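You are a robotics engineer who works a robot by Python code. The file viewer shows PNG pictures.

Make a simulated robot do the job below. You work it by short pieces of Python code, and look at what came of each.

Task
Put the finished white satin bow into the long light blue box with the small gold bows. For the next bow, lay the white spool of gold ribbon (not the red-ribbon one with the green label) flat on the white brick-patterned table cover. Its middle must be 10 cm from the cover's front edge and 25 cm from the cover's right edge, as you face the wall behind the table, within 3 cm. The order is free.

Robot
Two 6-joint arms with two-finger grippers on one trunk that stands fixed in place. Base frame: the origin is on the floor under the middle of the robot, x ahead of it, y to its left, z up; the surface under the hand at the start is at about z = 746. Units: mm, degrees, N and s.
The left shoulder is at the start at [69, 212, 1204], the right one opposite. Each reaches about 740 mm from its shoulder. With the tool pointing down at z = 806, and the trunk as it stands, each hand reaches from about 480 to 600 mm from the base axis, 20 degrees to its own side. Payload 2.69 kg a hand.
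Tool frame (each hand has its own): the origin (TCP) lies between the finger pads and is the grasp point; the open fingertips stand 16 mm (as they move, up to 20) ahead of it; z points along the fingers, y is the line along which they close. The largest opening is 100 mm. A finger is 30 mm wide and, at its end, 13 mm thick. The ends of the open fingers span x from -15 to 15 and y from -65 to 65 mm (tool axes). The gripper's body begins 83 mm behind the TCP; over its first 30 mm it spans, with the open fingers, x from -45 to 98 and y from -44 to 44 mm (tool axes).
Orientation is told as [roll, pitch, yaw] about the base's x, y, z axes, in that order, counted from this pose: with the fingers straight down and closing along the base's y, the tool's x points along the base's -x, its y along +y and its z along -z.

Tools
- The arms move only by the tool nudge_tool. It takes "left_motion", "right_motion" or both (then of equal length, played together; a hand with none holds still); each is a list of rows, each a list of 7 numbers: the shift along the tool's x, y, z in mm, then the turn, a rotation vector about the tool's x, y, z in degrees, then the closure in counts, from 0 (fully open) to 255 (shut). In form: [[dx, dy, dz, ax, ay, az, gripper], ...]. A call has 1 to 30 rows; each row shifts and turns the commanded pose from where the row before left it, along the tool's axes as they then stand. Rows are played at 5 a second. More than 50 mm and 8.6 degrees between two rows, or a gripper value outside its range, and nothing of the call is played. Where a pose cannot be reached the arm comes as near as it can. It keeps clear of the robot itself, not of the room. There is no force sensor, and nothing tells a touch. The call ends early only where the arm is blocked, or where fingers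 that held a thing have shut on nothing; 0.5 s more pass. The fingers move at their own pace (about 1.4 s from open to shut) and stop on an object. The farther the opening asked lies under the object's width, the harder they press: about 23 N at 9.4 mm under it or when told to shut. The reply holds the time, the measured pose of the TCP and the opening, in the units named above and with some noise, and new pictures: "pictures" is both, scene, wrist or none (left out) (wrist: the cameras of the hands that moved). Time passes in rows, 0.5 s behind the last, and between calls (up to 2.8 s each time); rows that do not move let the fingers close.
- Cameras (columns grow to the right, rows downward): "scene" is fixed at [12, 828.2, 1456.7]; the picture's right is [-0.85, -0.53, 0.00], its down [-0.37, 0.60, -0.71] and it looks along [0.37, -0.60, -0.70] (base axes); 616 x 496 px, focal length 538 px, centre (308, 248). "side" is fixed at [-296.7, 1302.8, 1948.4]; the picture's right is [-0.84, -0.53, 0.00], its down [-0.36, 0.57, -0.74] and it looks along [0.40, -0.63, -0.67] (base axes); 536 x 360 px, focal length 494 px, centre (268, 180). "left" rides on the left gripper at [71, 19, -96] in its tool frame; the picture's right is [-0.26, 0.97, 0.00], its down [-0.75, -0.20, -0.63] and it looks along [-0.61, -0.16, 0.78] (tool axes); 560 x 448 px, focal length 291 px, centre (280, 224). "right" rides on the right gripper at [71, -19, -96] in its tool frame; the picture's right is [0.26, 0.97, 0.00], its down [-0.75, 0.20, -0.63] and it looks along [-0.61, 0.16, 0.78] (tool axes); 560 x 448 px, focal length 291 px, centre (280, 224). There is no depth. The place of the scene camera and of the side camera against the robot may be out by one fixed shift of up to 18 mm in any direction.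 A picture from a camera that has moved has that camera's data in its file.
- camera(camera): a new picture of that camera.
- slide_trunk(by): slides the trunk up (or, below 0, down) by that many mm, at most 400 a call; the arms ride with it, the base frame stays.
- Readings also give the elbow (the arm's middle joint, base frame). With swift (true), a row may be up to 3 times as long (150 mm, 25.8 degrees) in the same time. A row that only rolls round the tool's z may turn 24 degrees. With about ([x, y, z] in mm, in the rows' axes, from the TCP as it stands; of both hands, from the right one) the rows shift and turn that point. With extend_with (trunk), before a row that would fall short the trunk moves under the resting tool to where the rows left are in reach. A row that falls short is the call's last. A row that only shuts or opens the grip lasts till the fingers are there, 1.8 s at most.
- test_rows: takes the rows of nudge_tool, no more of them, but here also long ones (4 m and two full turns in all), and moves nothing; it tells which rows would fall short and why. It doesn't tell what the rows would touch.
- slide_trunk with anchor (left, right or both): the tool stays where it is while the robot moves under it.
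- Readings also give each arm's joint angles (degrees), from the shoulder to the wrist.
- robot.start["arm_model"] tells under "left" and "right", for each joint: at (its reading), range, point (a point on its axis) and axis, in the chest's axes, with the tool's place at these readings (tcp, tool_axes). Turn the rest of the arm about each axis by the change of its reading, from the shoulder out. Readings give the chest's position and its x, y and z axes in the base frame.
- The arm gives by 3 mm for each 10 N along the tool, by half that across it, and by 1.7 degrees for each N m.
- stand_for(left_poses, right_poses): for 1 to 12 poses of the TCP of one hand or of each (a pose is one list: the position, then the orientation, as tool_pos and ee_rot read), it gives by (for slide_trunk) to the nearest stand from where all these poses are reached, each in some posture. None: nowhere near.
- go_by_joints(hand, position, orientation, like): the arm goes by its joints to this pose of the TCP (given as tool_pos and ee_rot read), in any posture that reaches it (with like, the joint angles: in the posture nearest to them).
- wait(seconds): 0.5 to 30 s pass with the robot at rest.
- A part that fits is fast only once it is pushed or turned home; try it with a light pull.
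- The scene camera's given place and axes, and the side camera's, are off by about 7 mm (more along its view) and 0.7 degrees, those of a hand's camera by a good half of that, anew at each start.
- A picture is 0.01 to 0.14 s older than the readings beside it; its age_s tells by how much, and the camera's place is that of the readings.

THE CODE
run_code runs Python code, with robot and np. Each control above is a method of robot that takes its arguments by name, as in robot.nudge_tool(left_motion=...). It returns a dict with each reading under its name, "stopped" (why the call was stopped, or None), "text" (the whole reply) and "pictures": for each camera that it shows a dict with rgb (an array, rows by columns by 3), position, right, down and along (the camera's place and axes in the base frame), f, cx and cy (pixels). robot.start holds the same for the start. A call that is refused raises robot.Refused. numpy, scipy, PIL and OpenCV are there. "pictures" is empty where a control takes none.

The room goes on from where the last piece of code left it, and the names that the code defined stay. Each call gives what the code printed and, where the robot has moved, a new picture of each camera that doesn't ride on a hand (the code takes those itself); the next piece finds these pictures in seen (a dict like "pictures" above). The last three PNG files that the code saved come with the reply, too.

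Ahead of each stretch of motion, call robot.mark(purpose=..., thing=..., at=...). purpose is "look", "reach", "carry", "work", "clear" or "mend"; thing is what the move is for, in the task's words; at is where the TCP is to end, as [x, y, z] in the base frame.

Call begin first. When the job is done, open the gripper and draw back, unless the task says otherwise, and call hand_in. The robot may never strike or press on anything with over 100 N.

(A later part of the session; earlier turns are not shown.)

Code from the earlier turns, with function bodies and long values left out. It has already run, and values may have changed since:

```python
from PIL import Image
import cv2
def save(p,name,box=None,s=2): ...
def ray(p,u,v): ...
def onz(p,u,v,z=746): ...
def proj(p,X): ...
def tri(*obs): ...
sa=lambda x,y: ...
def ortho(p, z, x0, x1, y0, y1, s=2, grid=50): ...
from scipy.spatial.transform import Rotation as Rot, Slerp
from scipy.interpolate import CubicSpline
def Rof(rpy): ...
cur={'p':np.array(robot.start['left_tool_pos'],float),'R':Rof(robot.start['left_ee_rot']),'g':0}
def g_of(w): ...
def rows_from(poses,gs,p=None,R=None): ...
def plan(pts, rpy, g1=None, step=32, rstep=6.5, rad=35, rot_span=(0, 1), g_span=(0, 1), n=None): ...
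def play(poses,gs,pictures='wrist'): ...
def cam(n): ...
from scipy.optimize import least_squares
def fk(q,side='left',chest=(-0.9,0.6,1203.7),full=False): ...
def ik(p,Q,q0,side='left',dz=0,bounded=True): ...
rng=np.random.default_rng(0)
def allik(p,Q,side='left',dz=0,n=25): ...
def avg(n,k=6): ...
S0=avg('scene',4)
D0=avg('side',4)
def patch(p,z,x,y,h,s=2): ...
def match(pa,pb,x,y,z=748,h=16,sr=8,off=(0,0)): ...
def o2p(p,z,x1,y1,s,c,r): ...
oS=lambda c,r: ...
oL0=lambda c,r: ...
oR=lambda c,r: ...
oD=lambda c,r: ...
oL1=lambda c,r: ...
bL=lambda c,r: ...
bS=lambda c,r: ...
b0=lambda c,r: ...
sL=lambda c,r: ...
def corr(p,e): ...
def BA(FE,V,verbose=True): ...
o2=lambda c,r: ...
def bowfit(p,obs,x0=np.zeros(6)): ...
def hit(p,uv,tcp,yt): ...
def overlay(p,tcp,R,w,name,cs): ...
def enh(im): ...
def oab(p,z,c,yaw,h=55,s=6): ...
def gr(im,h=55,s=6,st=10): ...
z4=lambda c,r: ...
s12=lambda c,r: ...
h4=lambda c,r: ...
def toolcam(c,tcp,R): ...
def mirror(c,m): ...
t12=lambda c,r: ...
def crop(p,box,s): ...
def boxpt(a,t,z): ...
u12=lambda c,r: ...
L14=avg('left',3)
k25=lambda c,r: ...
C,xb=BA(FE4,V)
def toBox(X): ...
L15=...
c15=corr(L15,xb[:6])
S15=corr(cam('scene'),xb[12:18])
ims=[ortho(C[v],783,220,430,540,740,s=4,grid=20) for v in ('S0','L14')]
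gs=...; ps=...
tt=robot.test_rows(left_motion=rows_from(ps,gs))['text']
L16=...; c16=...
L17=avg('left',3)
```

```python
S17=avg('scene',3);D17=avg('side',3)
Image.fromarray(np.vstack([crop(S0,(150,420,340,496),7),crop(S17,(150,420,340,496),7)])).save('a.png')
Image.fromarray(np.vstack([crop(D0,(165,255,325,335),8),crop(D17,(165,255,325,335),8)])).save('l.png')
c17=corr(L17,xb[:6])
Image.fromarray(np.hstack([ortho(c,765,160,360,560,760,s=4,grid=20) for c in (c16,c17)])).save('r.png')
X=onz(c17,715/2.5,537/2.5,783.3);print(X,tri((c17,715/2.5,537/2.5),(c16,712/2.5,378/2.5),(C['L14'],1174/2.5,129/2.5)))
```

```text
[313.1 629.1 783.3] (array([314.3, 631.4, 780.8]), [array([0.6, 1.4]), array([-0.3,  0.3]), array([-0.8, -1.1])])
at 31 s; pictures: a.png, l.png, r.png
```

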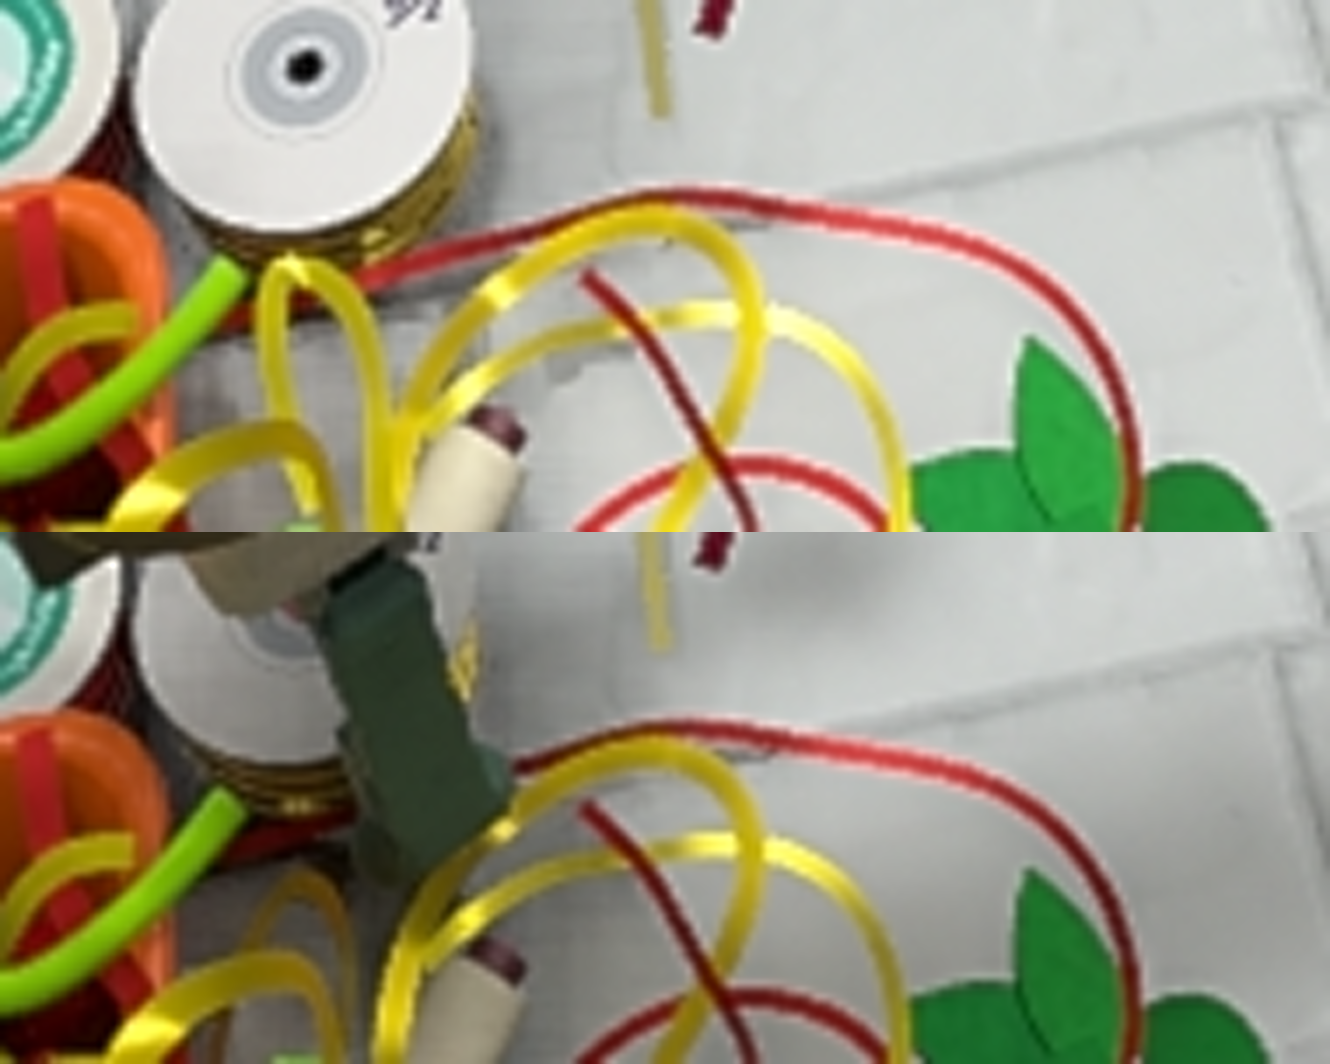

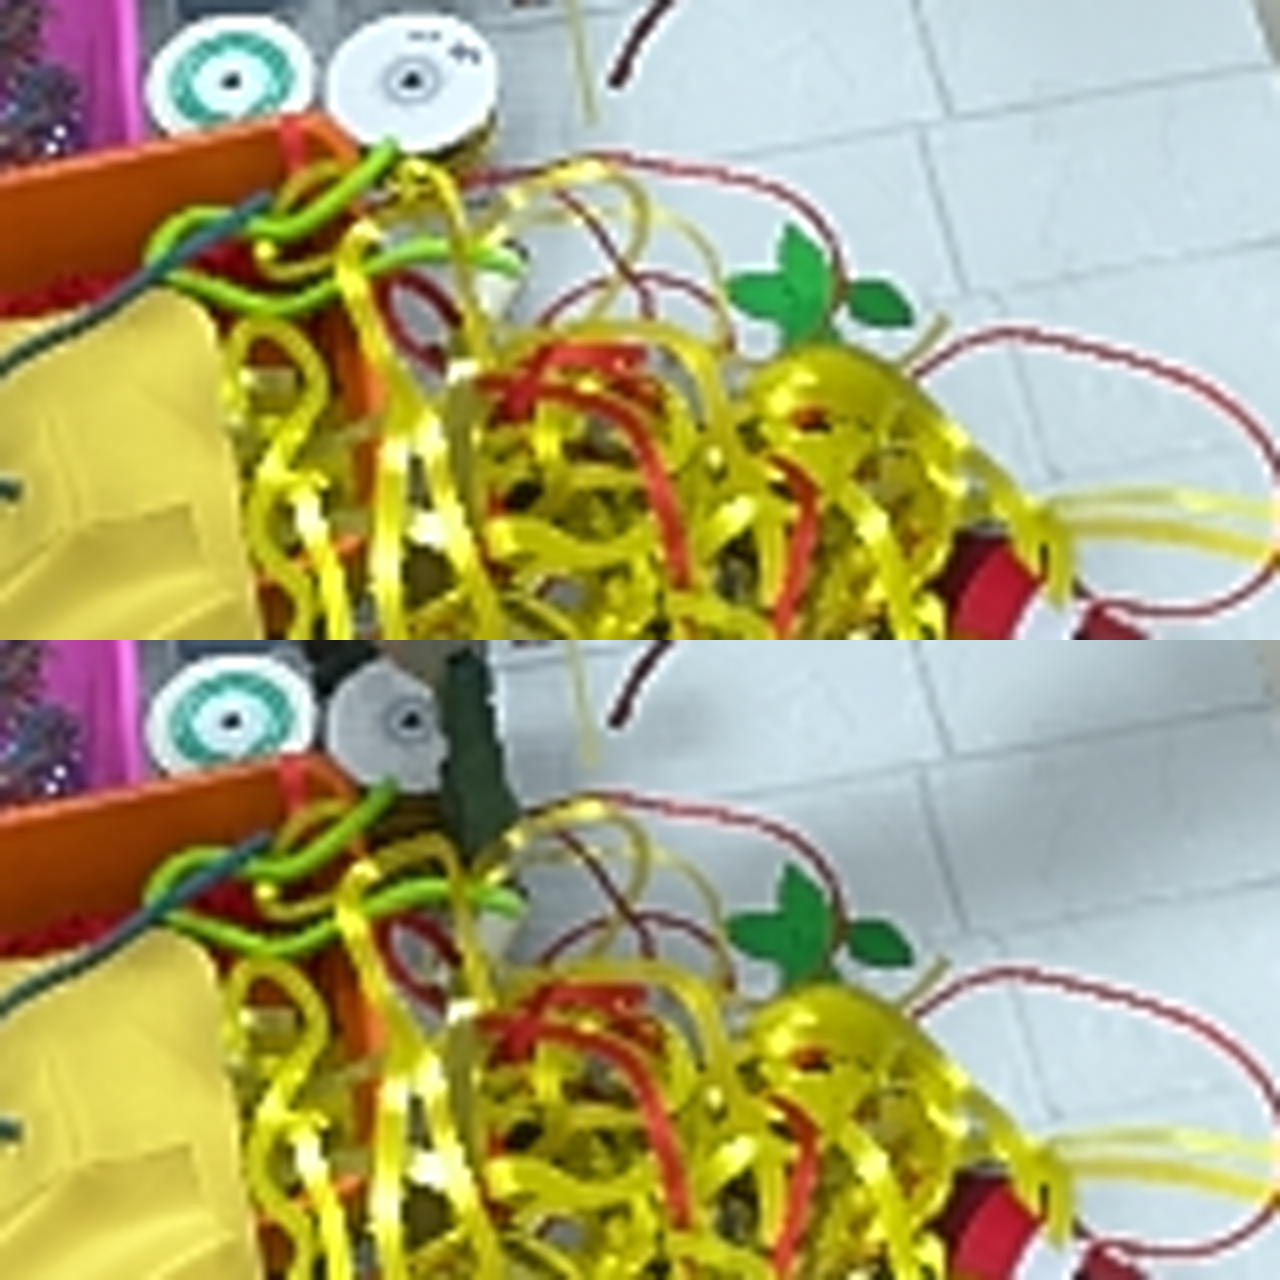

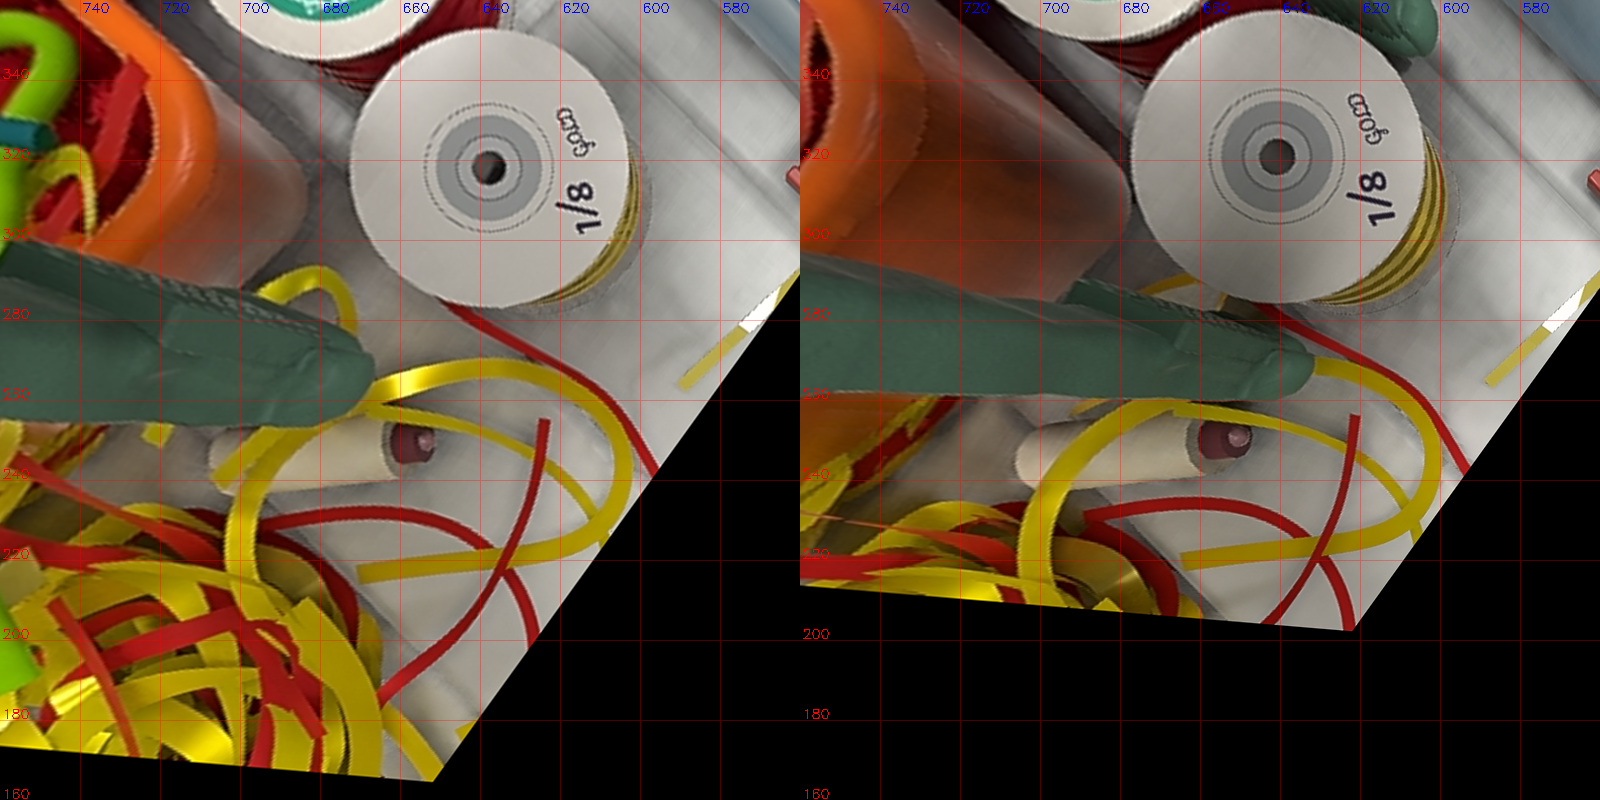

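```python
r=play([(cur['p'],cur['R'])],[g_of(50)])
L18=avg('left',3);save(L18,'l.png',s=2.5)
save(cam('scene'),'a.png',(100,380,300,496),6)
```

```text
stopped None t 31.9 cmd [314.7 630.  784. ] pos [314.4, 630.8, 783.0] [-0.2, 0.1, 69.9] w 62.8 q [13.4, 67.5, 0.0, 30.8, -112.5, 78.4, -160.3] chest [-0.2, -0.3, 1144.5]
at 32 s; pictures: scene, side, l.png, a.png
```

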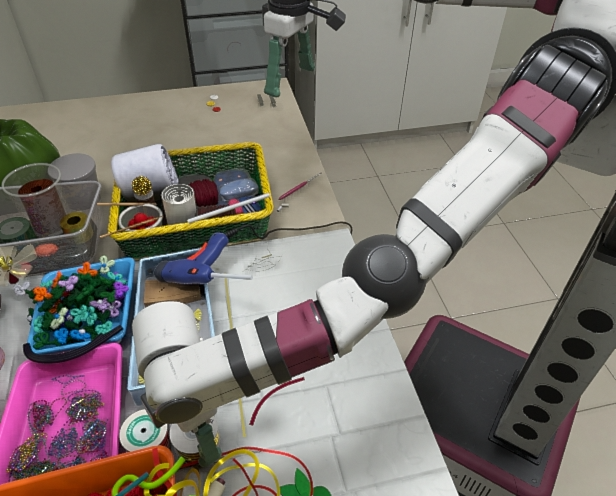

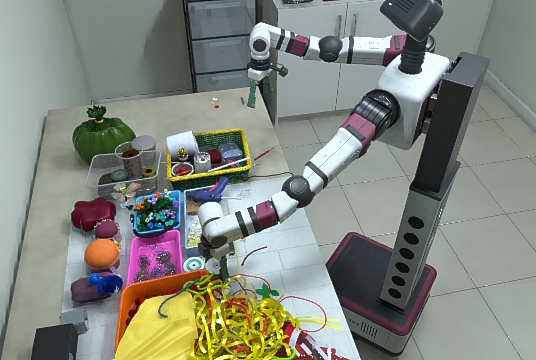

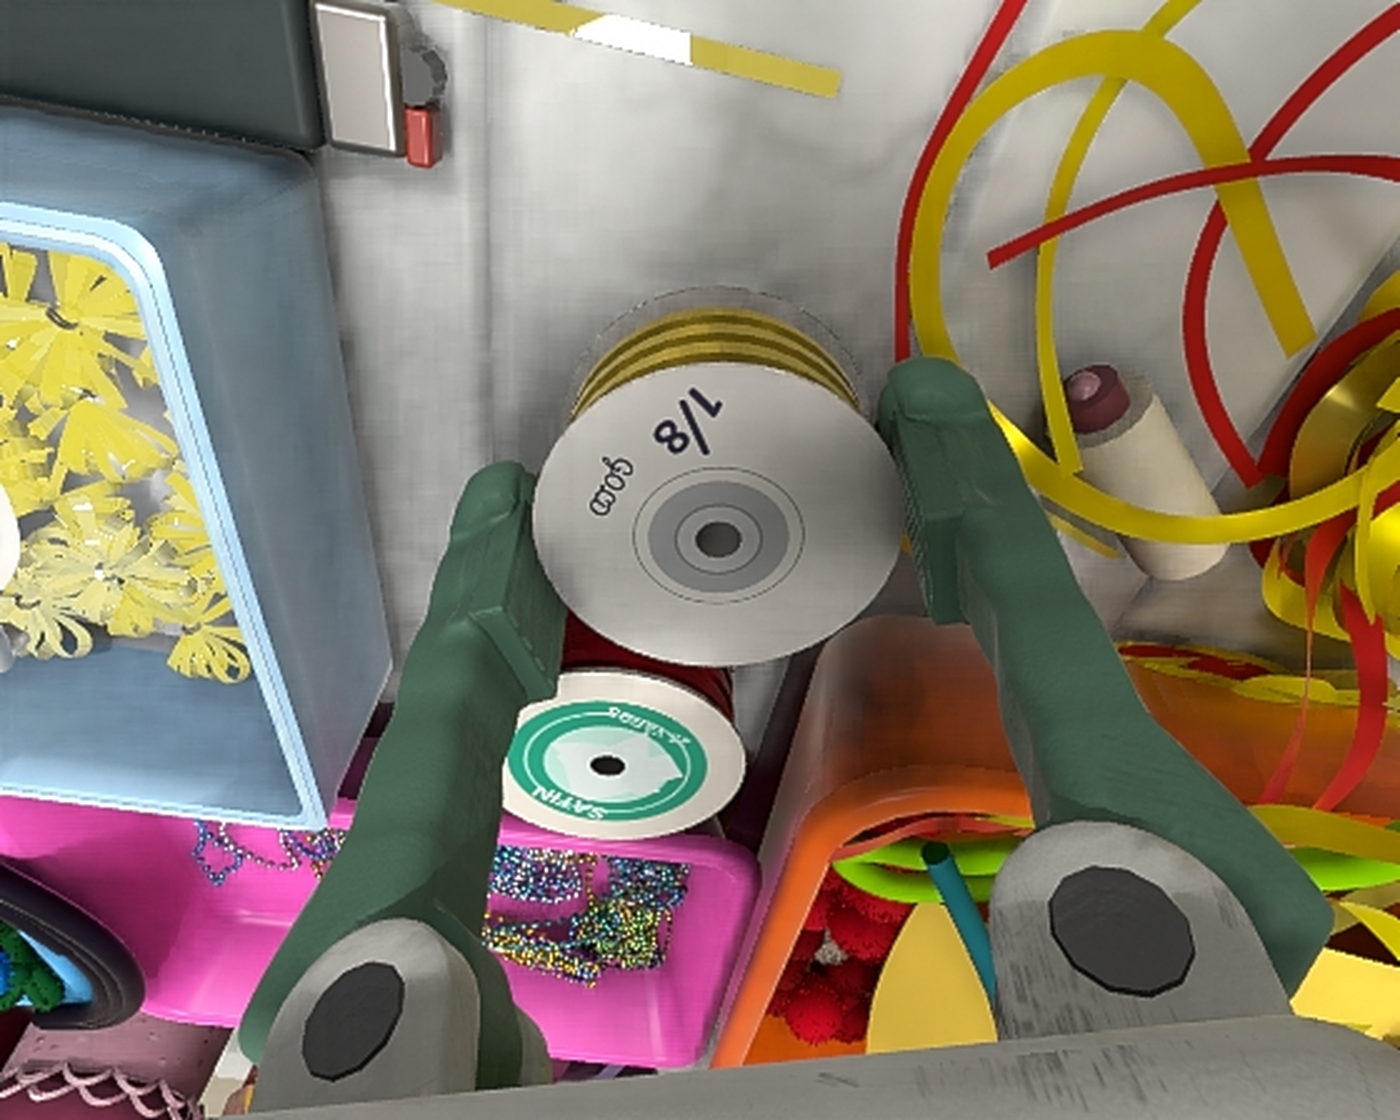

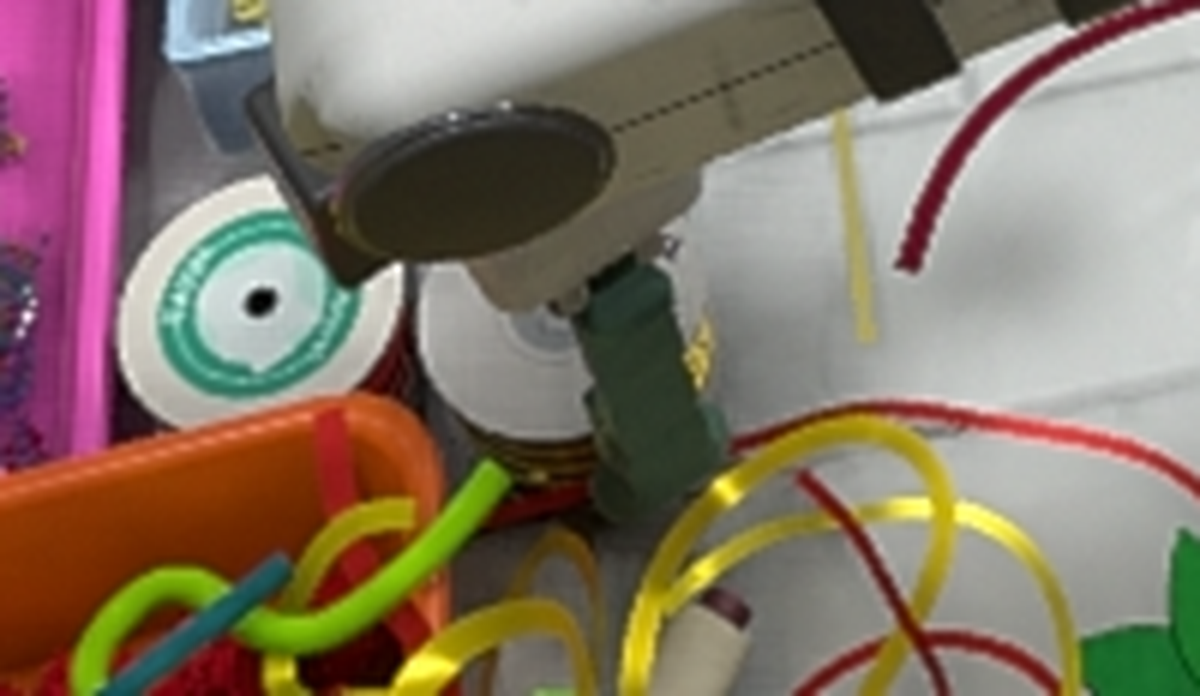

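```python
zc=749
def line(pts):
    pts=np.array(pts)[:,:2];m=pts.mean(0);dv=np.linalg.svd(pts-m)[2][0];n=np.array([-dv[1],dv[0]]);print('res',(pts-m)@n,'dir',np.degrees(np.arctan2(dv[1],dv[0])).round(1));return m,n
F=[onz(C['S0'],*sa(*q),zc) for q in [(997,116),(1040,240),(1160,520),(1290,860),(1355,1010)]]+[onz(C['L0'],q[0]/2,q[1]/2,zc) for q in [(430,287),(490,150),(555,3)]]
Rr=[onz(C['S0'],*sa(*q),zc) for q in [(997,116),(800,143),(520,186)]]+[onz(C['L0'],q[0]/2,q[1]/2,zc) for q in [(430,287),(520,333),(600,375)]]+[onz(C['L1'],q[0]/2.5,q[1]/2.5,zc) for q in [(42,3),(285,360)]]
mF,nF=line(F);mR,nR=line(Rr)
if nF@[1,1]<0:nF=-nF
if nR@[-1,1]<0:nR=-nR
TG=np.linalg.solve(np.array([nF,nR]),[nF@mF+100,nR@mR+250]);print(TG)
im=ortho(C['S0'],zc,100,520,100,700)
cv2.circle(im,(int((700-TG[1])*2),int((520-TG[0])*2)),63,(0,160,0),2);Image.fromarray(im).save('a.png')
ps,gs=plan([[314,624,835],[TG[0]+8,TG[1]+25,828],[*TG,800],[*TG,792]],[0,0,70],step=28,rad=28)
print(len(ps),robot.test_rows(left_motion=rows_from(ps,gs))['text']);print(np.array([p for p,_ in ps]))
```

```text
res [ 0.3 -2.7  0.7 -1.6  0.1 -0.6  1.3  2.6] dir 134.4
res [ 0.2 -0.9  0.6  0.2 -0.2 -1.6 -0.   1.7] dir 44.5
[241.8 393.3]
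13 every row is in reach
[[314.6 628.9 793.1]
 [314.3 626.7 811.2]
 [310.1 611.8 832. ]
 [302.1 585.9 833.7]
 [293.9 559.8 832.8]
 [285.8 533.6 831.9]
 [277.6 507.5 831. ]
 [269.5 481.4 830.1]
 [261.3 455.3 829.3]
 [253.2 429.3 826.9]
 [246.  406.4 814.6]
 [242.4 395.2 800.7]
 [241.8 393.3 792. ]]
at 32 s; pictures: scene, side, a.png
```

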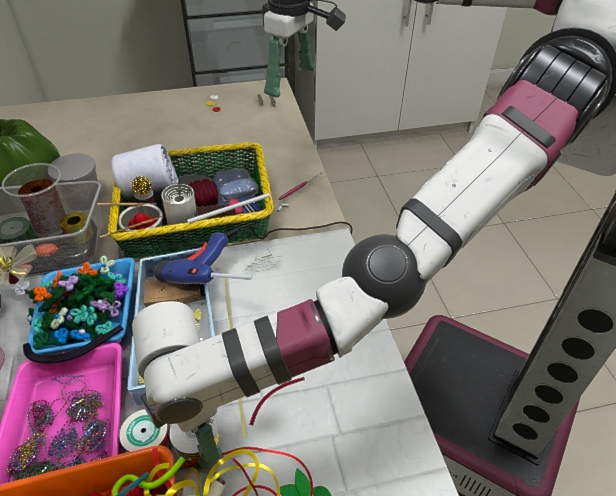

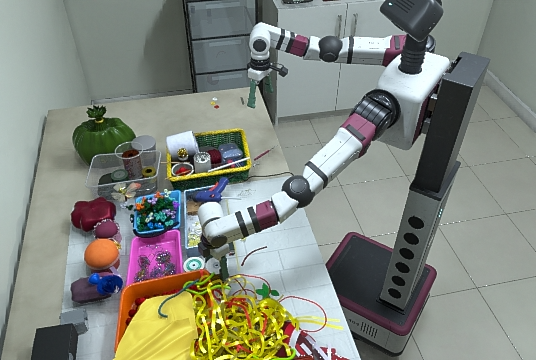

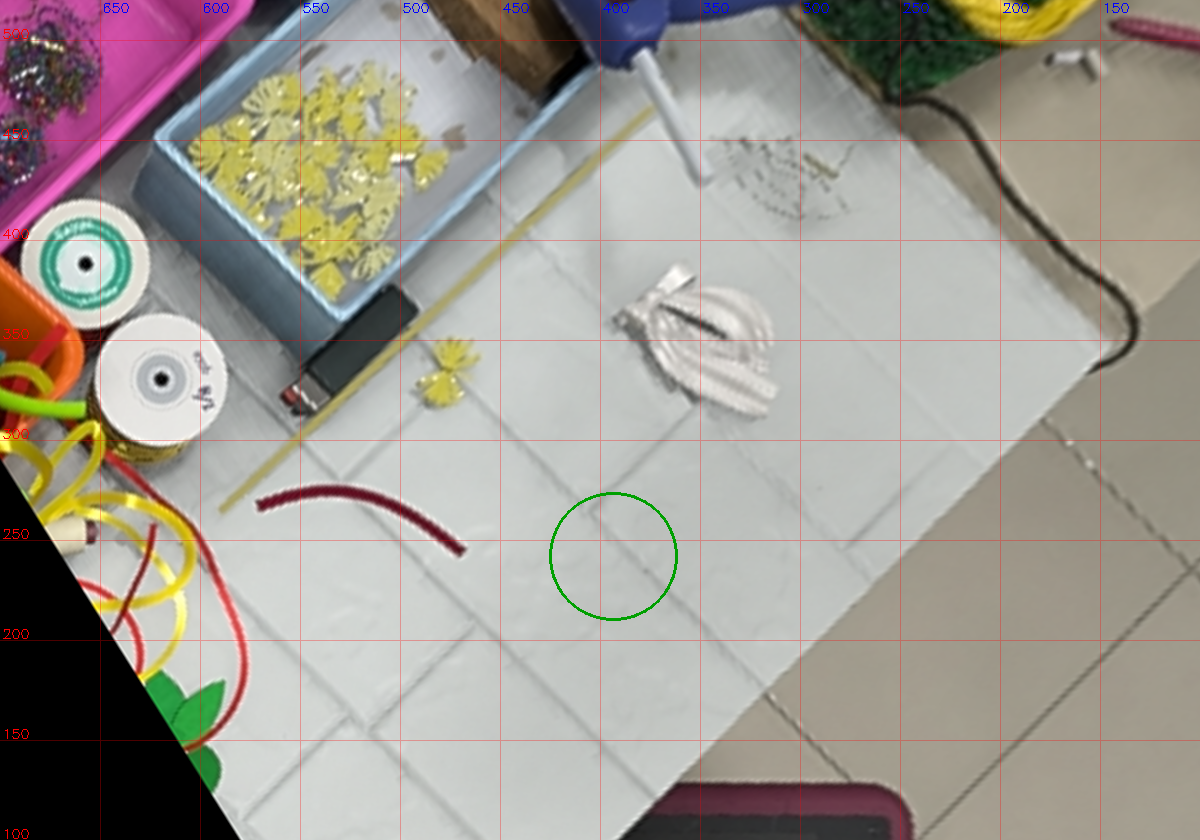

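```python
robot.mark(purpose='carry',thing='white spool of gold ribbon',at=[242,393,783])
ps,gs=plan([[314,626,843],[282,555,841],[TG[0]+1,TG[1]+4,826],[*TG,783.2]],[0,0,70],step=26,rad=30)
tt=robot.test_rows(left_motion=rows_from(ps,gs))['text'];print(tt)
if 'every row' in tt:
    r=play(ps,gs)
    L19=avg('left',3);save(L19,'l.png',s=2)
    S19=avg('scene',4);D19=avg('side',4)
    Image.fromarray(np.vstack([crop(S0,(150,420,340,496),7),crop(S19,(150,420,340,496),7)])).save('a.png')
    Image.fromarray(np.vstack([crop(D0,(185,255,265,305),14),crop(D19,(185,255,265,305),14)])).save('r.png')
```

```text
every row is in reach
stopped None t 35.2 cmd [241.8 393.3 783.2] pos [241.6, 393.9, 783.7] [-0.2, 0.0, 70.0] w 62.8 q [-20.3, 69.2, 0.0, 111.5, -115.3, 78.7, -95.7] chest [-0.2, -0.4, 1144.6]
at 35 s; pictures: scene, side, l.png, a.png, r.png
```

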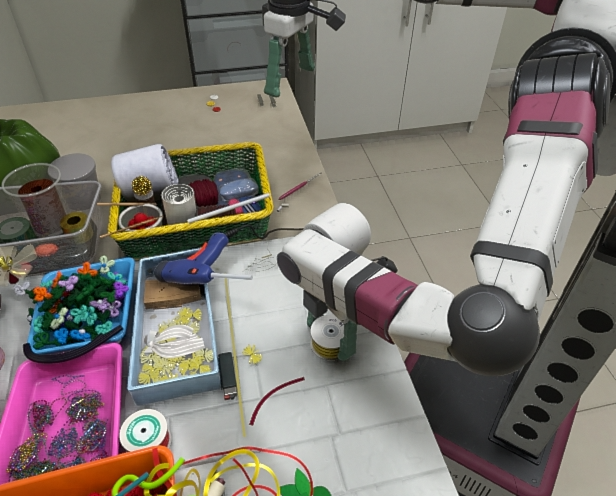

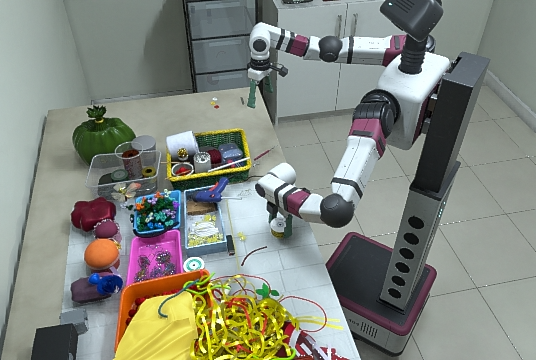

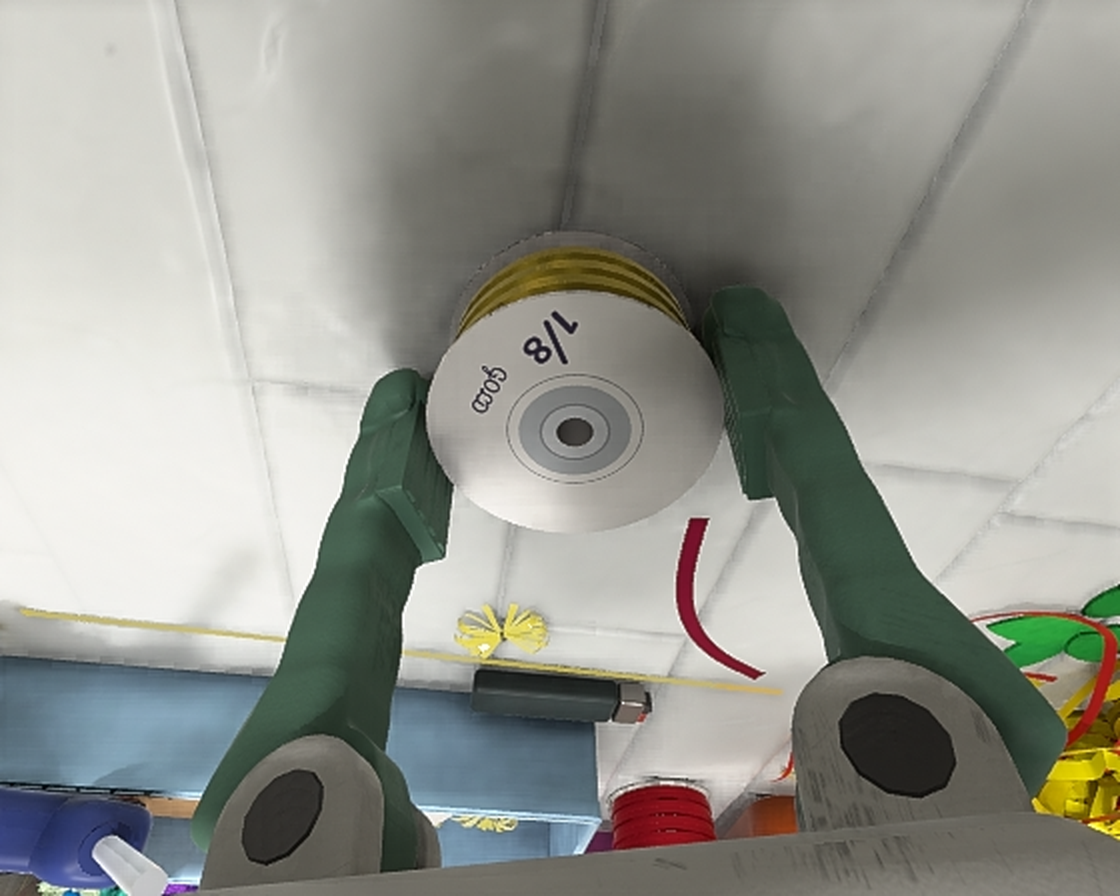

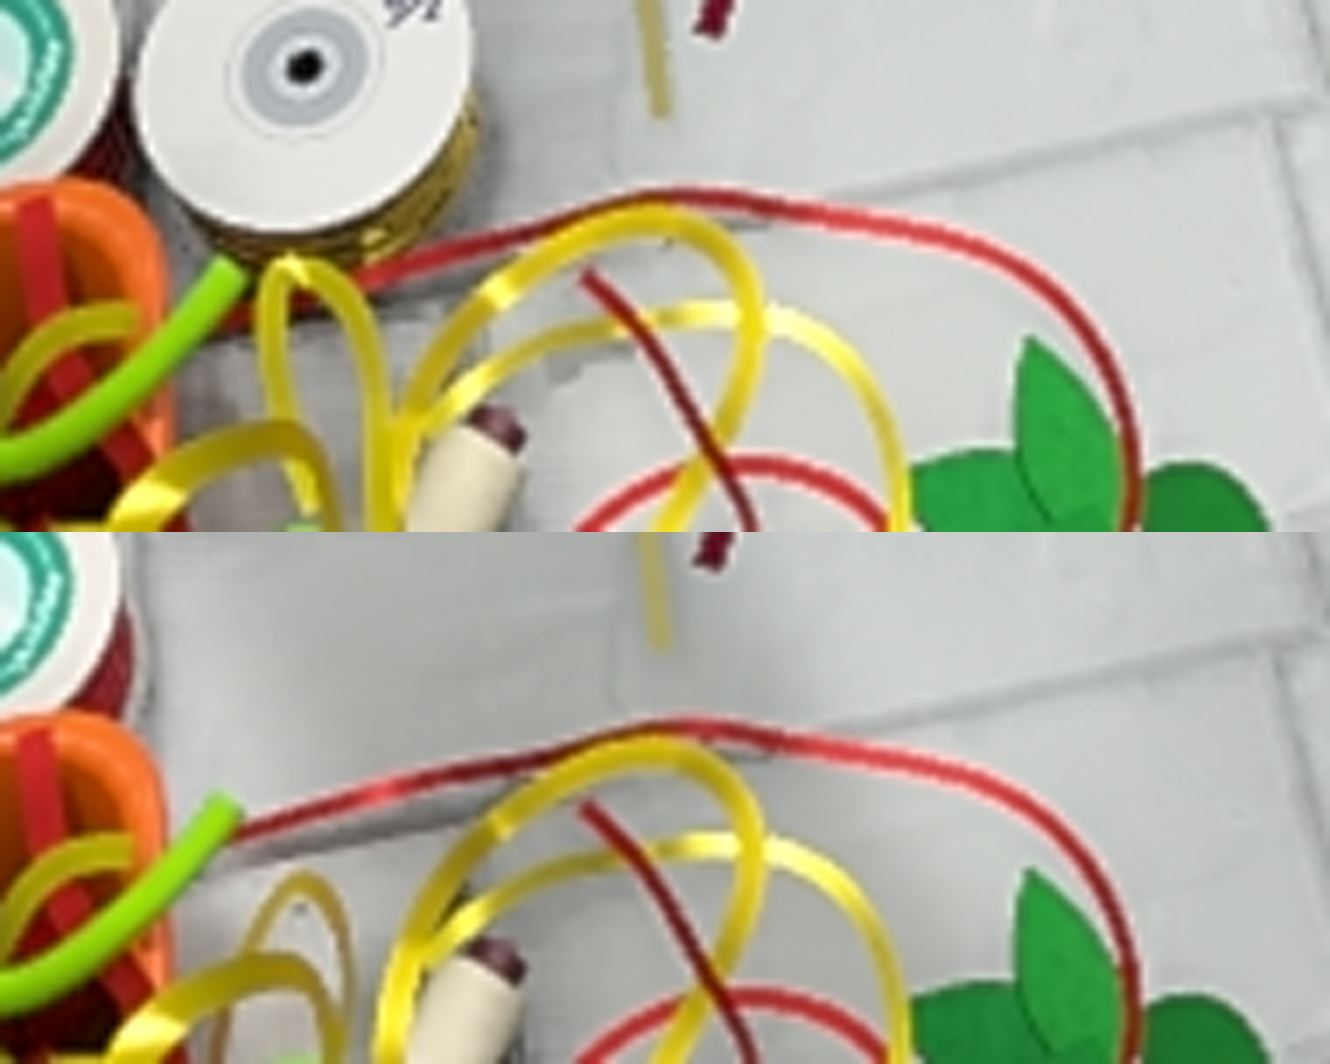

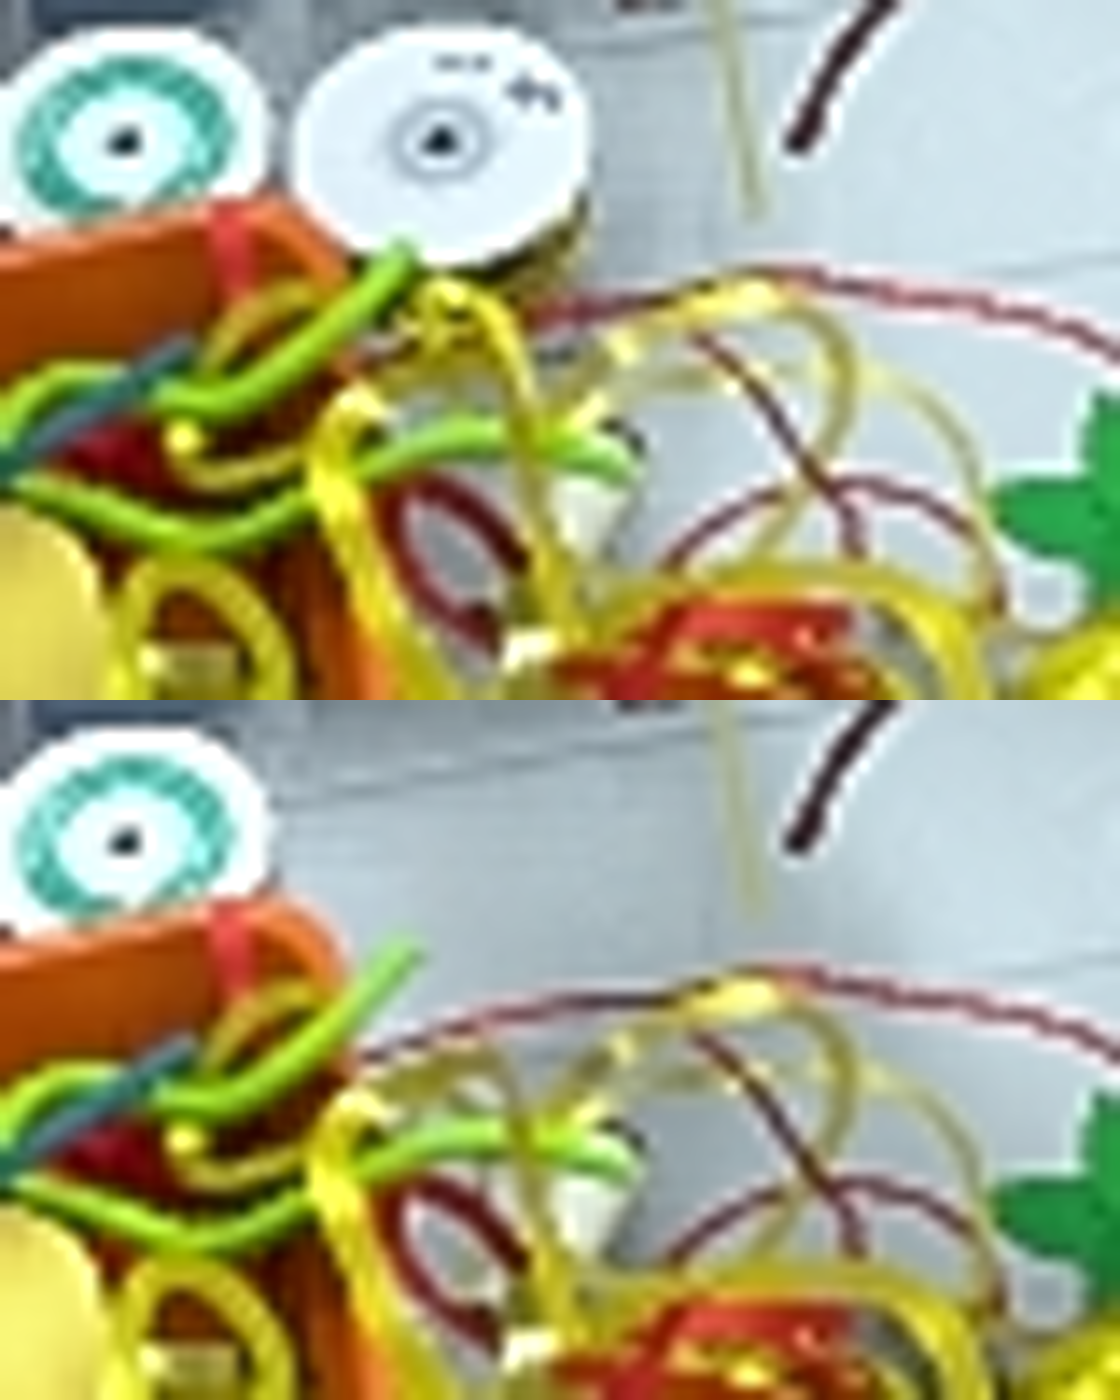

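```python
cS19=corr(S19,xb[12:18]);c18=corr(L18,xb[:6])
Image.fromarray(np.vstack([crop(L16,(335,115,465,205),8),crop(L17,(335,160,465,250),8)])).save('a.png')
Image.fromarray(np.hstack([crop(S0,(170,448,225,496),14),crop(S19,(170,448,225,496),14)])).save('l.png')
Image.fromarray(np.hstack([crop(L14,(490,0,560,70),8),crop(L18,(390,170,460,240),8),crop(L19,(370,350,440,420),8)])).save('r.png')
```

```text
at 35 s; pictures: a.png, l.png, r.png
```

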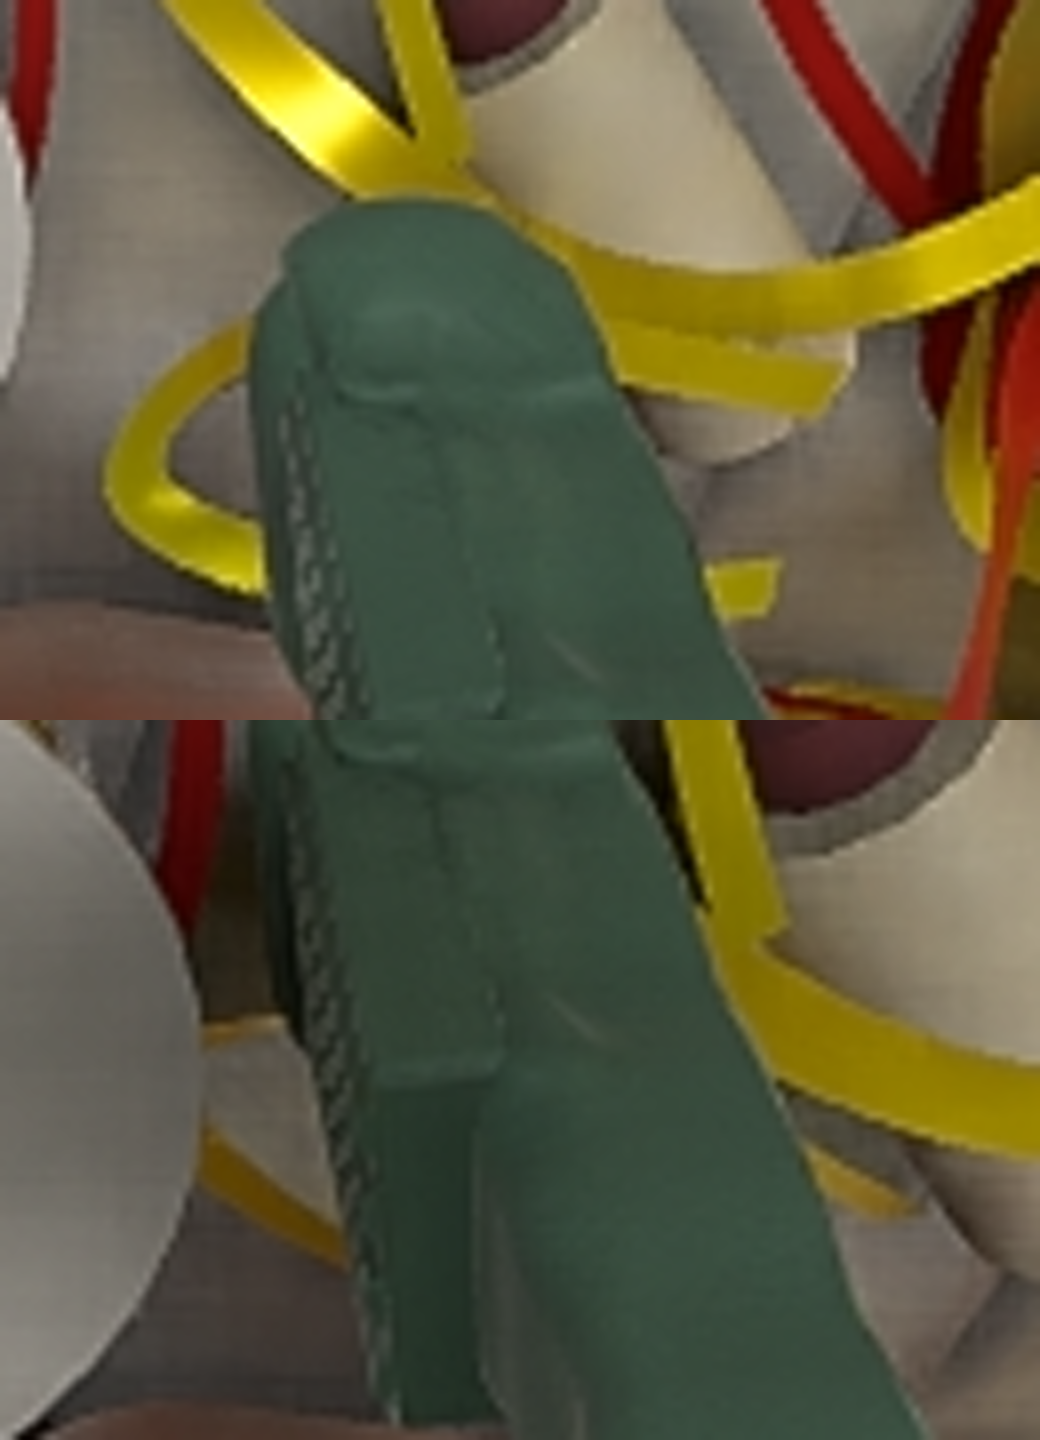

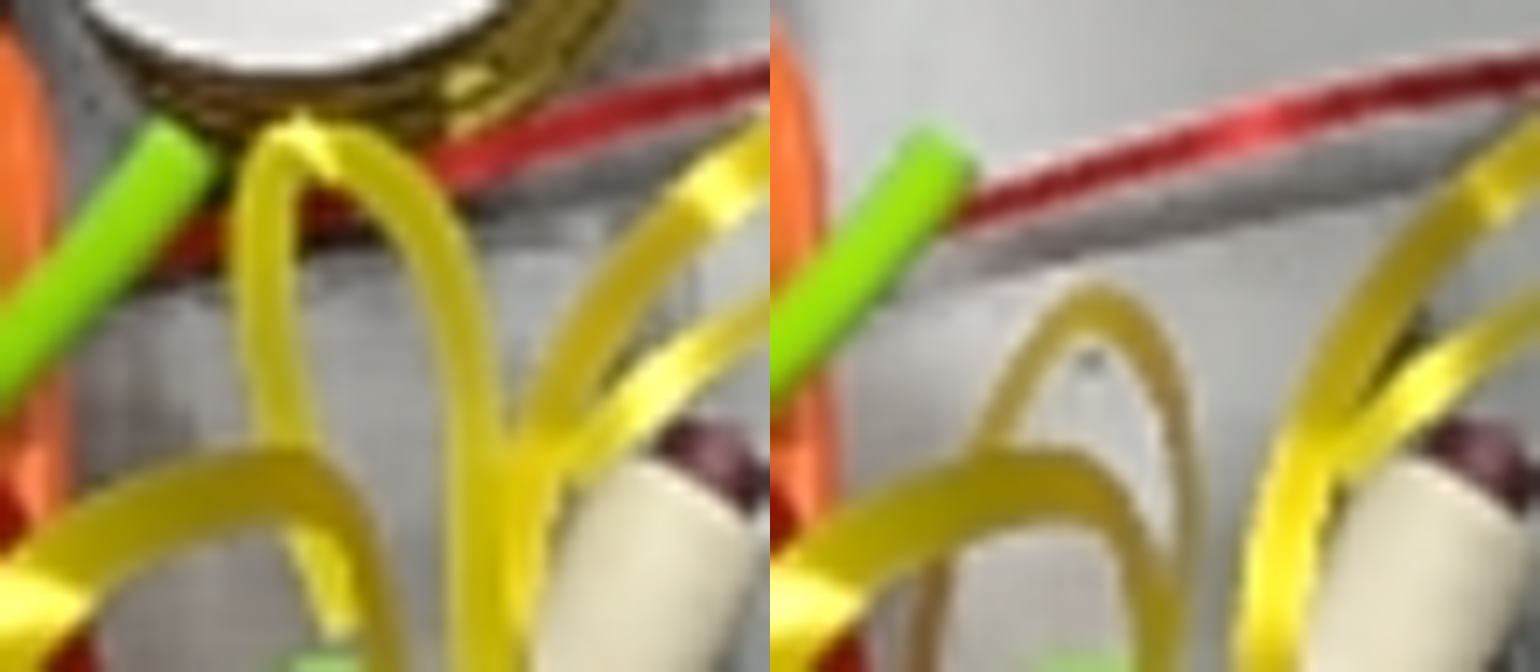

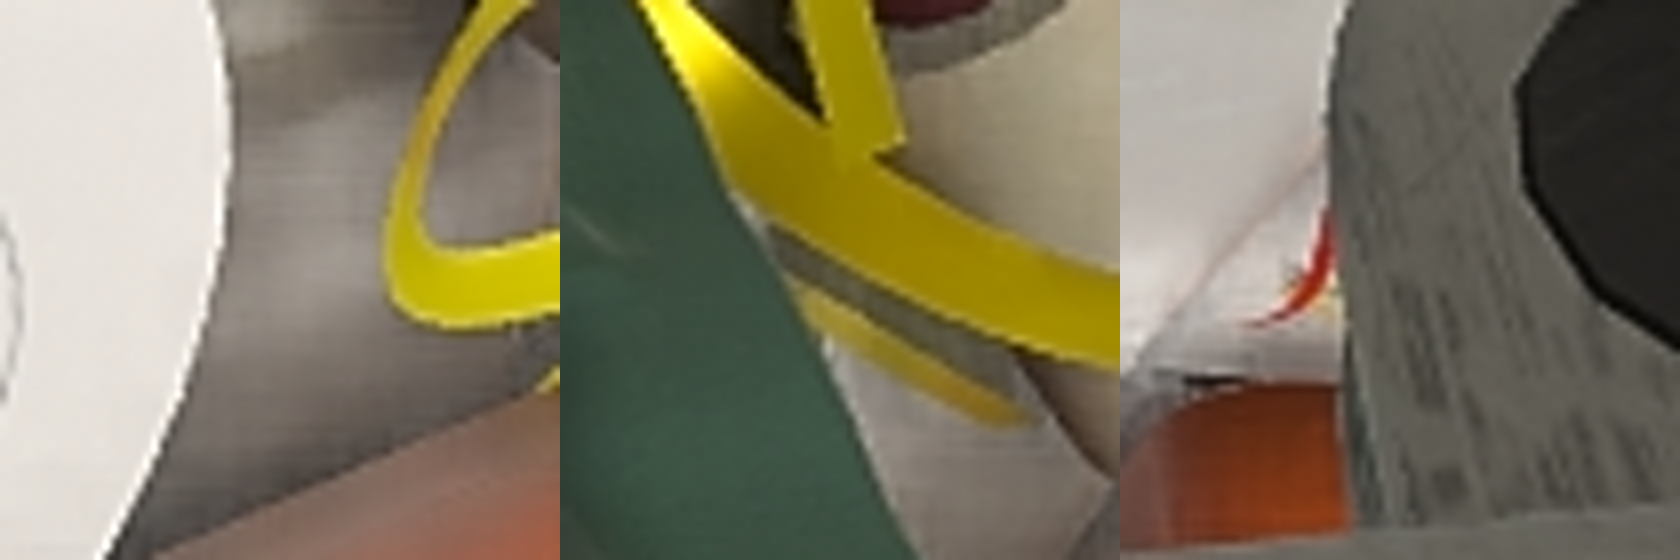

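```python
mk=lambda o,s,pts,off=(0,0):np.array([[o[0]+(c-off[0])/s,o[1]+(r-off[1])/s] for c,r in pts])
OB0=[(C['S0'],mk((170,448),14,[(335,610),(315,545),(290,440),(272,350),(265,260),(270,190),(300,145),(350,152),(410,210),(450,290),(472,380),(478,480),(480,580),(480,665)])),
(c16,mk((335,115),8,[(715,592),(262,558),(200,540),(150,510),(135,470),(155,415),(200,375),(245,348),(615,352),(700,368)])),
(C['L14'],mk((490,0),8,[(500,5),(455,65),(420,140),(402,220),(410,270),(450,290),(510,282),(555,272)]))]
END0=[(c16,0,mk((335,115),8,[(772,585)])[0]),(c16,-1,mk((335,115),8,[(830,392)])[0])]
OB1=[(cS19,mk((170,448),14,[(925,665),(935,570),(1000,420),(1050,340),(1095,305),(1145,350),(1178,430),(1188,520),(1180,600)],(770,0))),
(c17,mk((335,160),8,[(205,1037),(275,1022),(815,1160),(205,1145),(270,1205),(340,1250)],(0,720))),
(c18,mk((390,170),8,[(810,302),(900,355)],(560,0)))]
END1=[(c18,-1,mk((390,170),8,[(1010,420)],(560,0))[0])]
def projN(p,X):
    d=X-p['position'];z=d@p['along'];return np.stack([p['cx']+p['f']*(d@p['right'])/z,p['cy']+p['f']*(d@p['down'])/z],1)
def dcurve(U,pts):
    A=U[:-1];D=np.diff(U,axis=0);t=np.clip(((pts[:,None]-A)*D).sum(2)/(D*D).sum(1),0,1)
    return np.linalg.norm(pts[:,None]-(A+t[...,None]*D),axis=2).min(1)
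NK=7;tt_=np.linspace(0,1,90)
def curve(K): return CubicSpline(np.linspace(0,1,NK),K)(tt_)
def move(X,x,c): return Rot.from_rotvec(np.radians(x[3:])).apply(X-c)+c+x[:3]
def fitcurl(x0):
    def f(x):
        K=x[:3*NK].reshape(-1,3);X=curve(K);Y=move(X,x[3*NK:],X.mean(0));r=[]
        for c,p in OB0:r.append(dcurve(projN(c,X),p)/.5)
        for c,p in OB1:r.append(dcurve(projN(c,Y),p)/.5)
        for c,i,p in END0:r.append((proj(c,X[i])-p)/.5)
        for c,i,p in END1:r.append((proj(c,Y[i])-p)/.5)
        seg=np.linalg.norm(np.diff(K,axis=0),axis=1);r.append((seg/seg.sum()-np.array([.23,.17,.1,.1,.17,.23]))*30)
        r.append(np.diff(K,2,axis=0).ravel()/25);r.append([(Y[:,2].min()-751.5)/1.5])
        return np.concatenate(r)
    return least_squares(f,x0,loss='soft_l1',max_nfev=200)
K0=np.array([[250,722,760],[272,702,765],[287,680,775],[288,665,782],[275,665,782],[257,680,780],[242,698,775.]])
res=[]
for i in range(8):
    s=fitcurl(np.r_[(K0+rng.normal(0,2,K0.shape)).ravel(),0,0,-12,rng.normal(0,25,3)]);res.append(s)
res.sort(key=lambda s:s.cost)
for s in res[:5]: print(round(s.cost,1),s.x[3*NK:],np.linalg.norm(s.x[3*NK+3:]).round(1))
s=res[0];K=s.x[:3*NK].reshape(-1,3);print(K);print(move(K,s.x[3*NK:],curve(K).mean(0)))
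```

```text
25.1 [  9.5   5.  -35.1 -22.8  32.4 -15. ] 42.3
25.1 [  9.7   5.  -35.  -22.5  32.1 -15. ] 42.0
25.1 [  9.7   5.  -34.9 -22.1  31.8 -15. ] 41.5
39.6 [  8.3   4.3 -35.4 -13.4  21.5 -16.2] 30.1
49.7 [ 22.7 -25.7 -21.  -22.1  75.4  -3.3] 78.7
[[253.1 699.  791.8]
 [271.7 684.6 794. ]
 [285.8 674.  788. ]
 [288.5 662.4 787.8]
 [274.9 663.1 782.4]
 [260.2 676.2 777.8]
 [242.1 695.3 778.8]]
[[272.4 709.7 754.1]
 [287.  691.  753.4]
 [293.6 675.  746.8]
 [294.2 663.6 750.4]
 [280.2 667.4 752.2]
 [267.2 682.8 749.9]
 [255.6 706.4 750.9]]
at 35 s; pictures: none, as the robot has not moved
```

```python
g0=cur['g'];cur['g']=g_of(88)
ps,gs=plan([[*TG,830],[268,400,915]],[0,0,70],g1=0,step=26,rad=25)
cur['g']=g0
ps=[(cur['p'],cur['R'])]+ps;gs=[g_of(84)]+gs
tt=robot.test_rows(left_motion=rows_from(ps,gs))['text'];print(tt)
q=np.array(r['left_joint angles']);Qs=[]
for p,Q in ps:
    q,e=ik(p,Q,q,dz=-59,bounded=False);Qs.append(q);print(p,q,round(e,1))
```

```text
left hand would fall short: row 7, 8, 9 (row 7: the arm can't take that pose from this posture; short by 11.0 mm and 0.0 degrees; the last pose is in reach with the trunk moved by 50.0 mm; with extend_with the robot looks for a place from which the rows are in reach)
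[241.8 393.3 783.2] [ -20.    68.9    0.   111.3 -115.3   79.3  -95.8] 0.0
[241.8 393.3 790.7] [ -20.2   70.9    0.   112.1 -113.8   78.7  -94.8] 0.0
[241.8 393.3 805.8] [ -20.8   75.1    0.   113.7 -110.5   77.3  -92.8] 0.0
[243.4 393.7 828.3] [ -21.8   81.9    0.   115.4 -105.2   74.2  -90.4] 0.0
[248.1 394.9 850.4] [-22.7  89.1   0.  116.1 -99.5  70.5 -89.2] 0.0
[254.7 396.6 871.9] [-24.6  97.4   0.  115.9 -92.7  65.2 -89.3] 0.0
[261.4 398.3 893.5] [-29.2 108.9   0.  115.  -83.6  56.7 -91.1] 2.5
[265.8 399.4 907.8] [-25.4 108.5   0.  114.2 -82.3  61.2 -91.5] 6.1
[268. 400. 915.] [-23.6 108.3   0.  113.8 -81.6  63.4 -91.7] 7.6
at 35 s; pictures: scene, side
```

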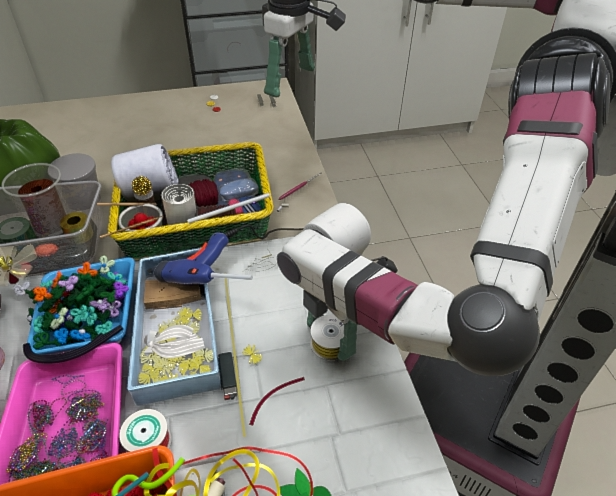

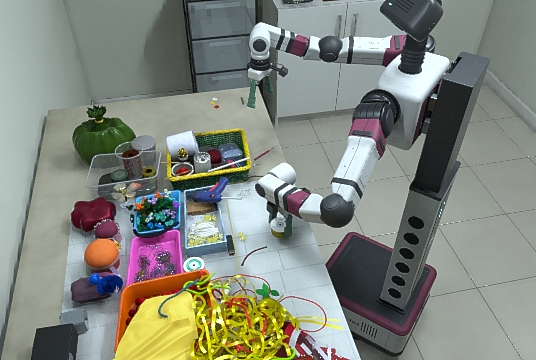

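```python
robot.mark(purpose='clear',thing='white spool of gold ribbon',at=[242,393,923])
r=play([(cur['p'],cur['R'])],[0],pictures='none')
r=robot.slide_trunk(by=140);print(r['left_tool_pos'],r['left_width'],r['stopped'])
L20=avg('left',3);S20=avg('scene',3);c20=corr(L20,xb[:6]);cS20=corr(S20,xb[12:18])
save(L20,'l.png',s=2)
Image.fromarray(np.hstack([ortho(c,783,180,300,330,450,s=5,grid=10) for c in (c20,cS20)])).save('r.png')
Image.fromarray(np.hstack([crop(S0,(90,200,380,496),3),crop(S20,(90,200,380,496),3)])).save('a.png')
```

```text
stopped None t 36.4 cmd [241.8 393.3 783.2] pos [241.8, 394.0, 783.5] [-0.2, 0.0, 69.9] w 100.1 q [-20.4, 69.2, 0.0, 111.4, -115.3, 78.6, -95.8] chest [-0.1, -0.3, 1144.5]
[241.6, 393.5, 923.9] 100.1 None
at 39 s; pictures: scene, side, l.png, r.png, a.png
```

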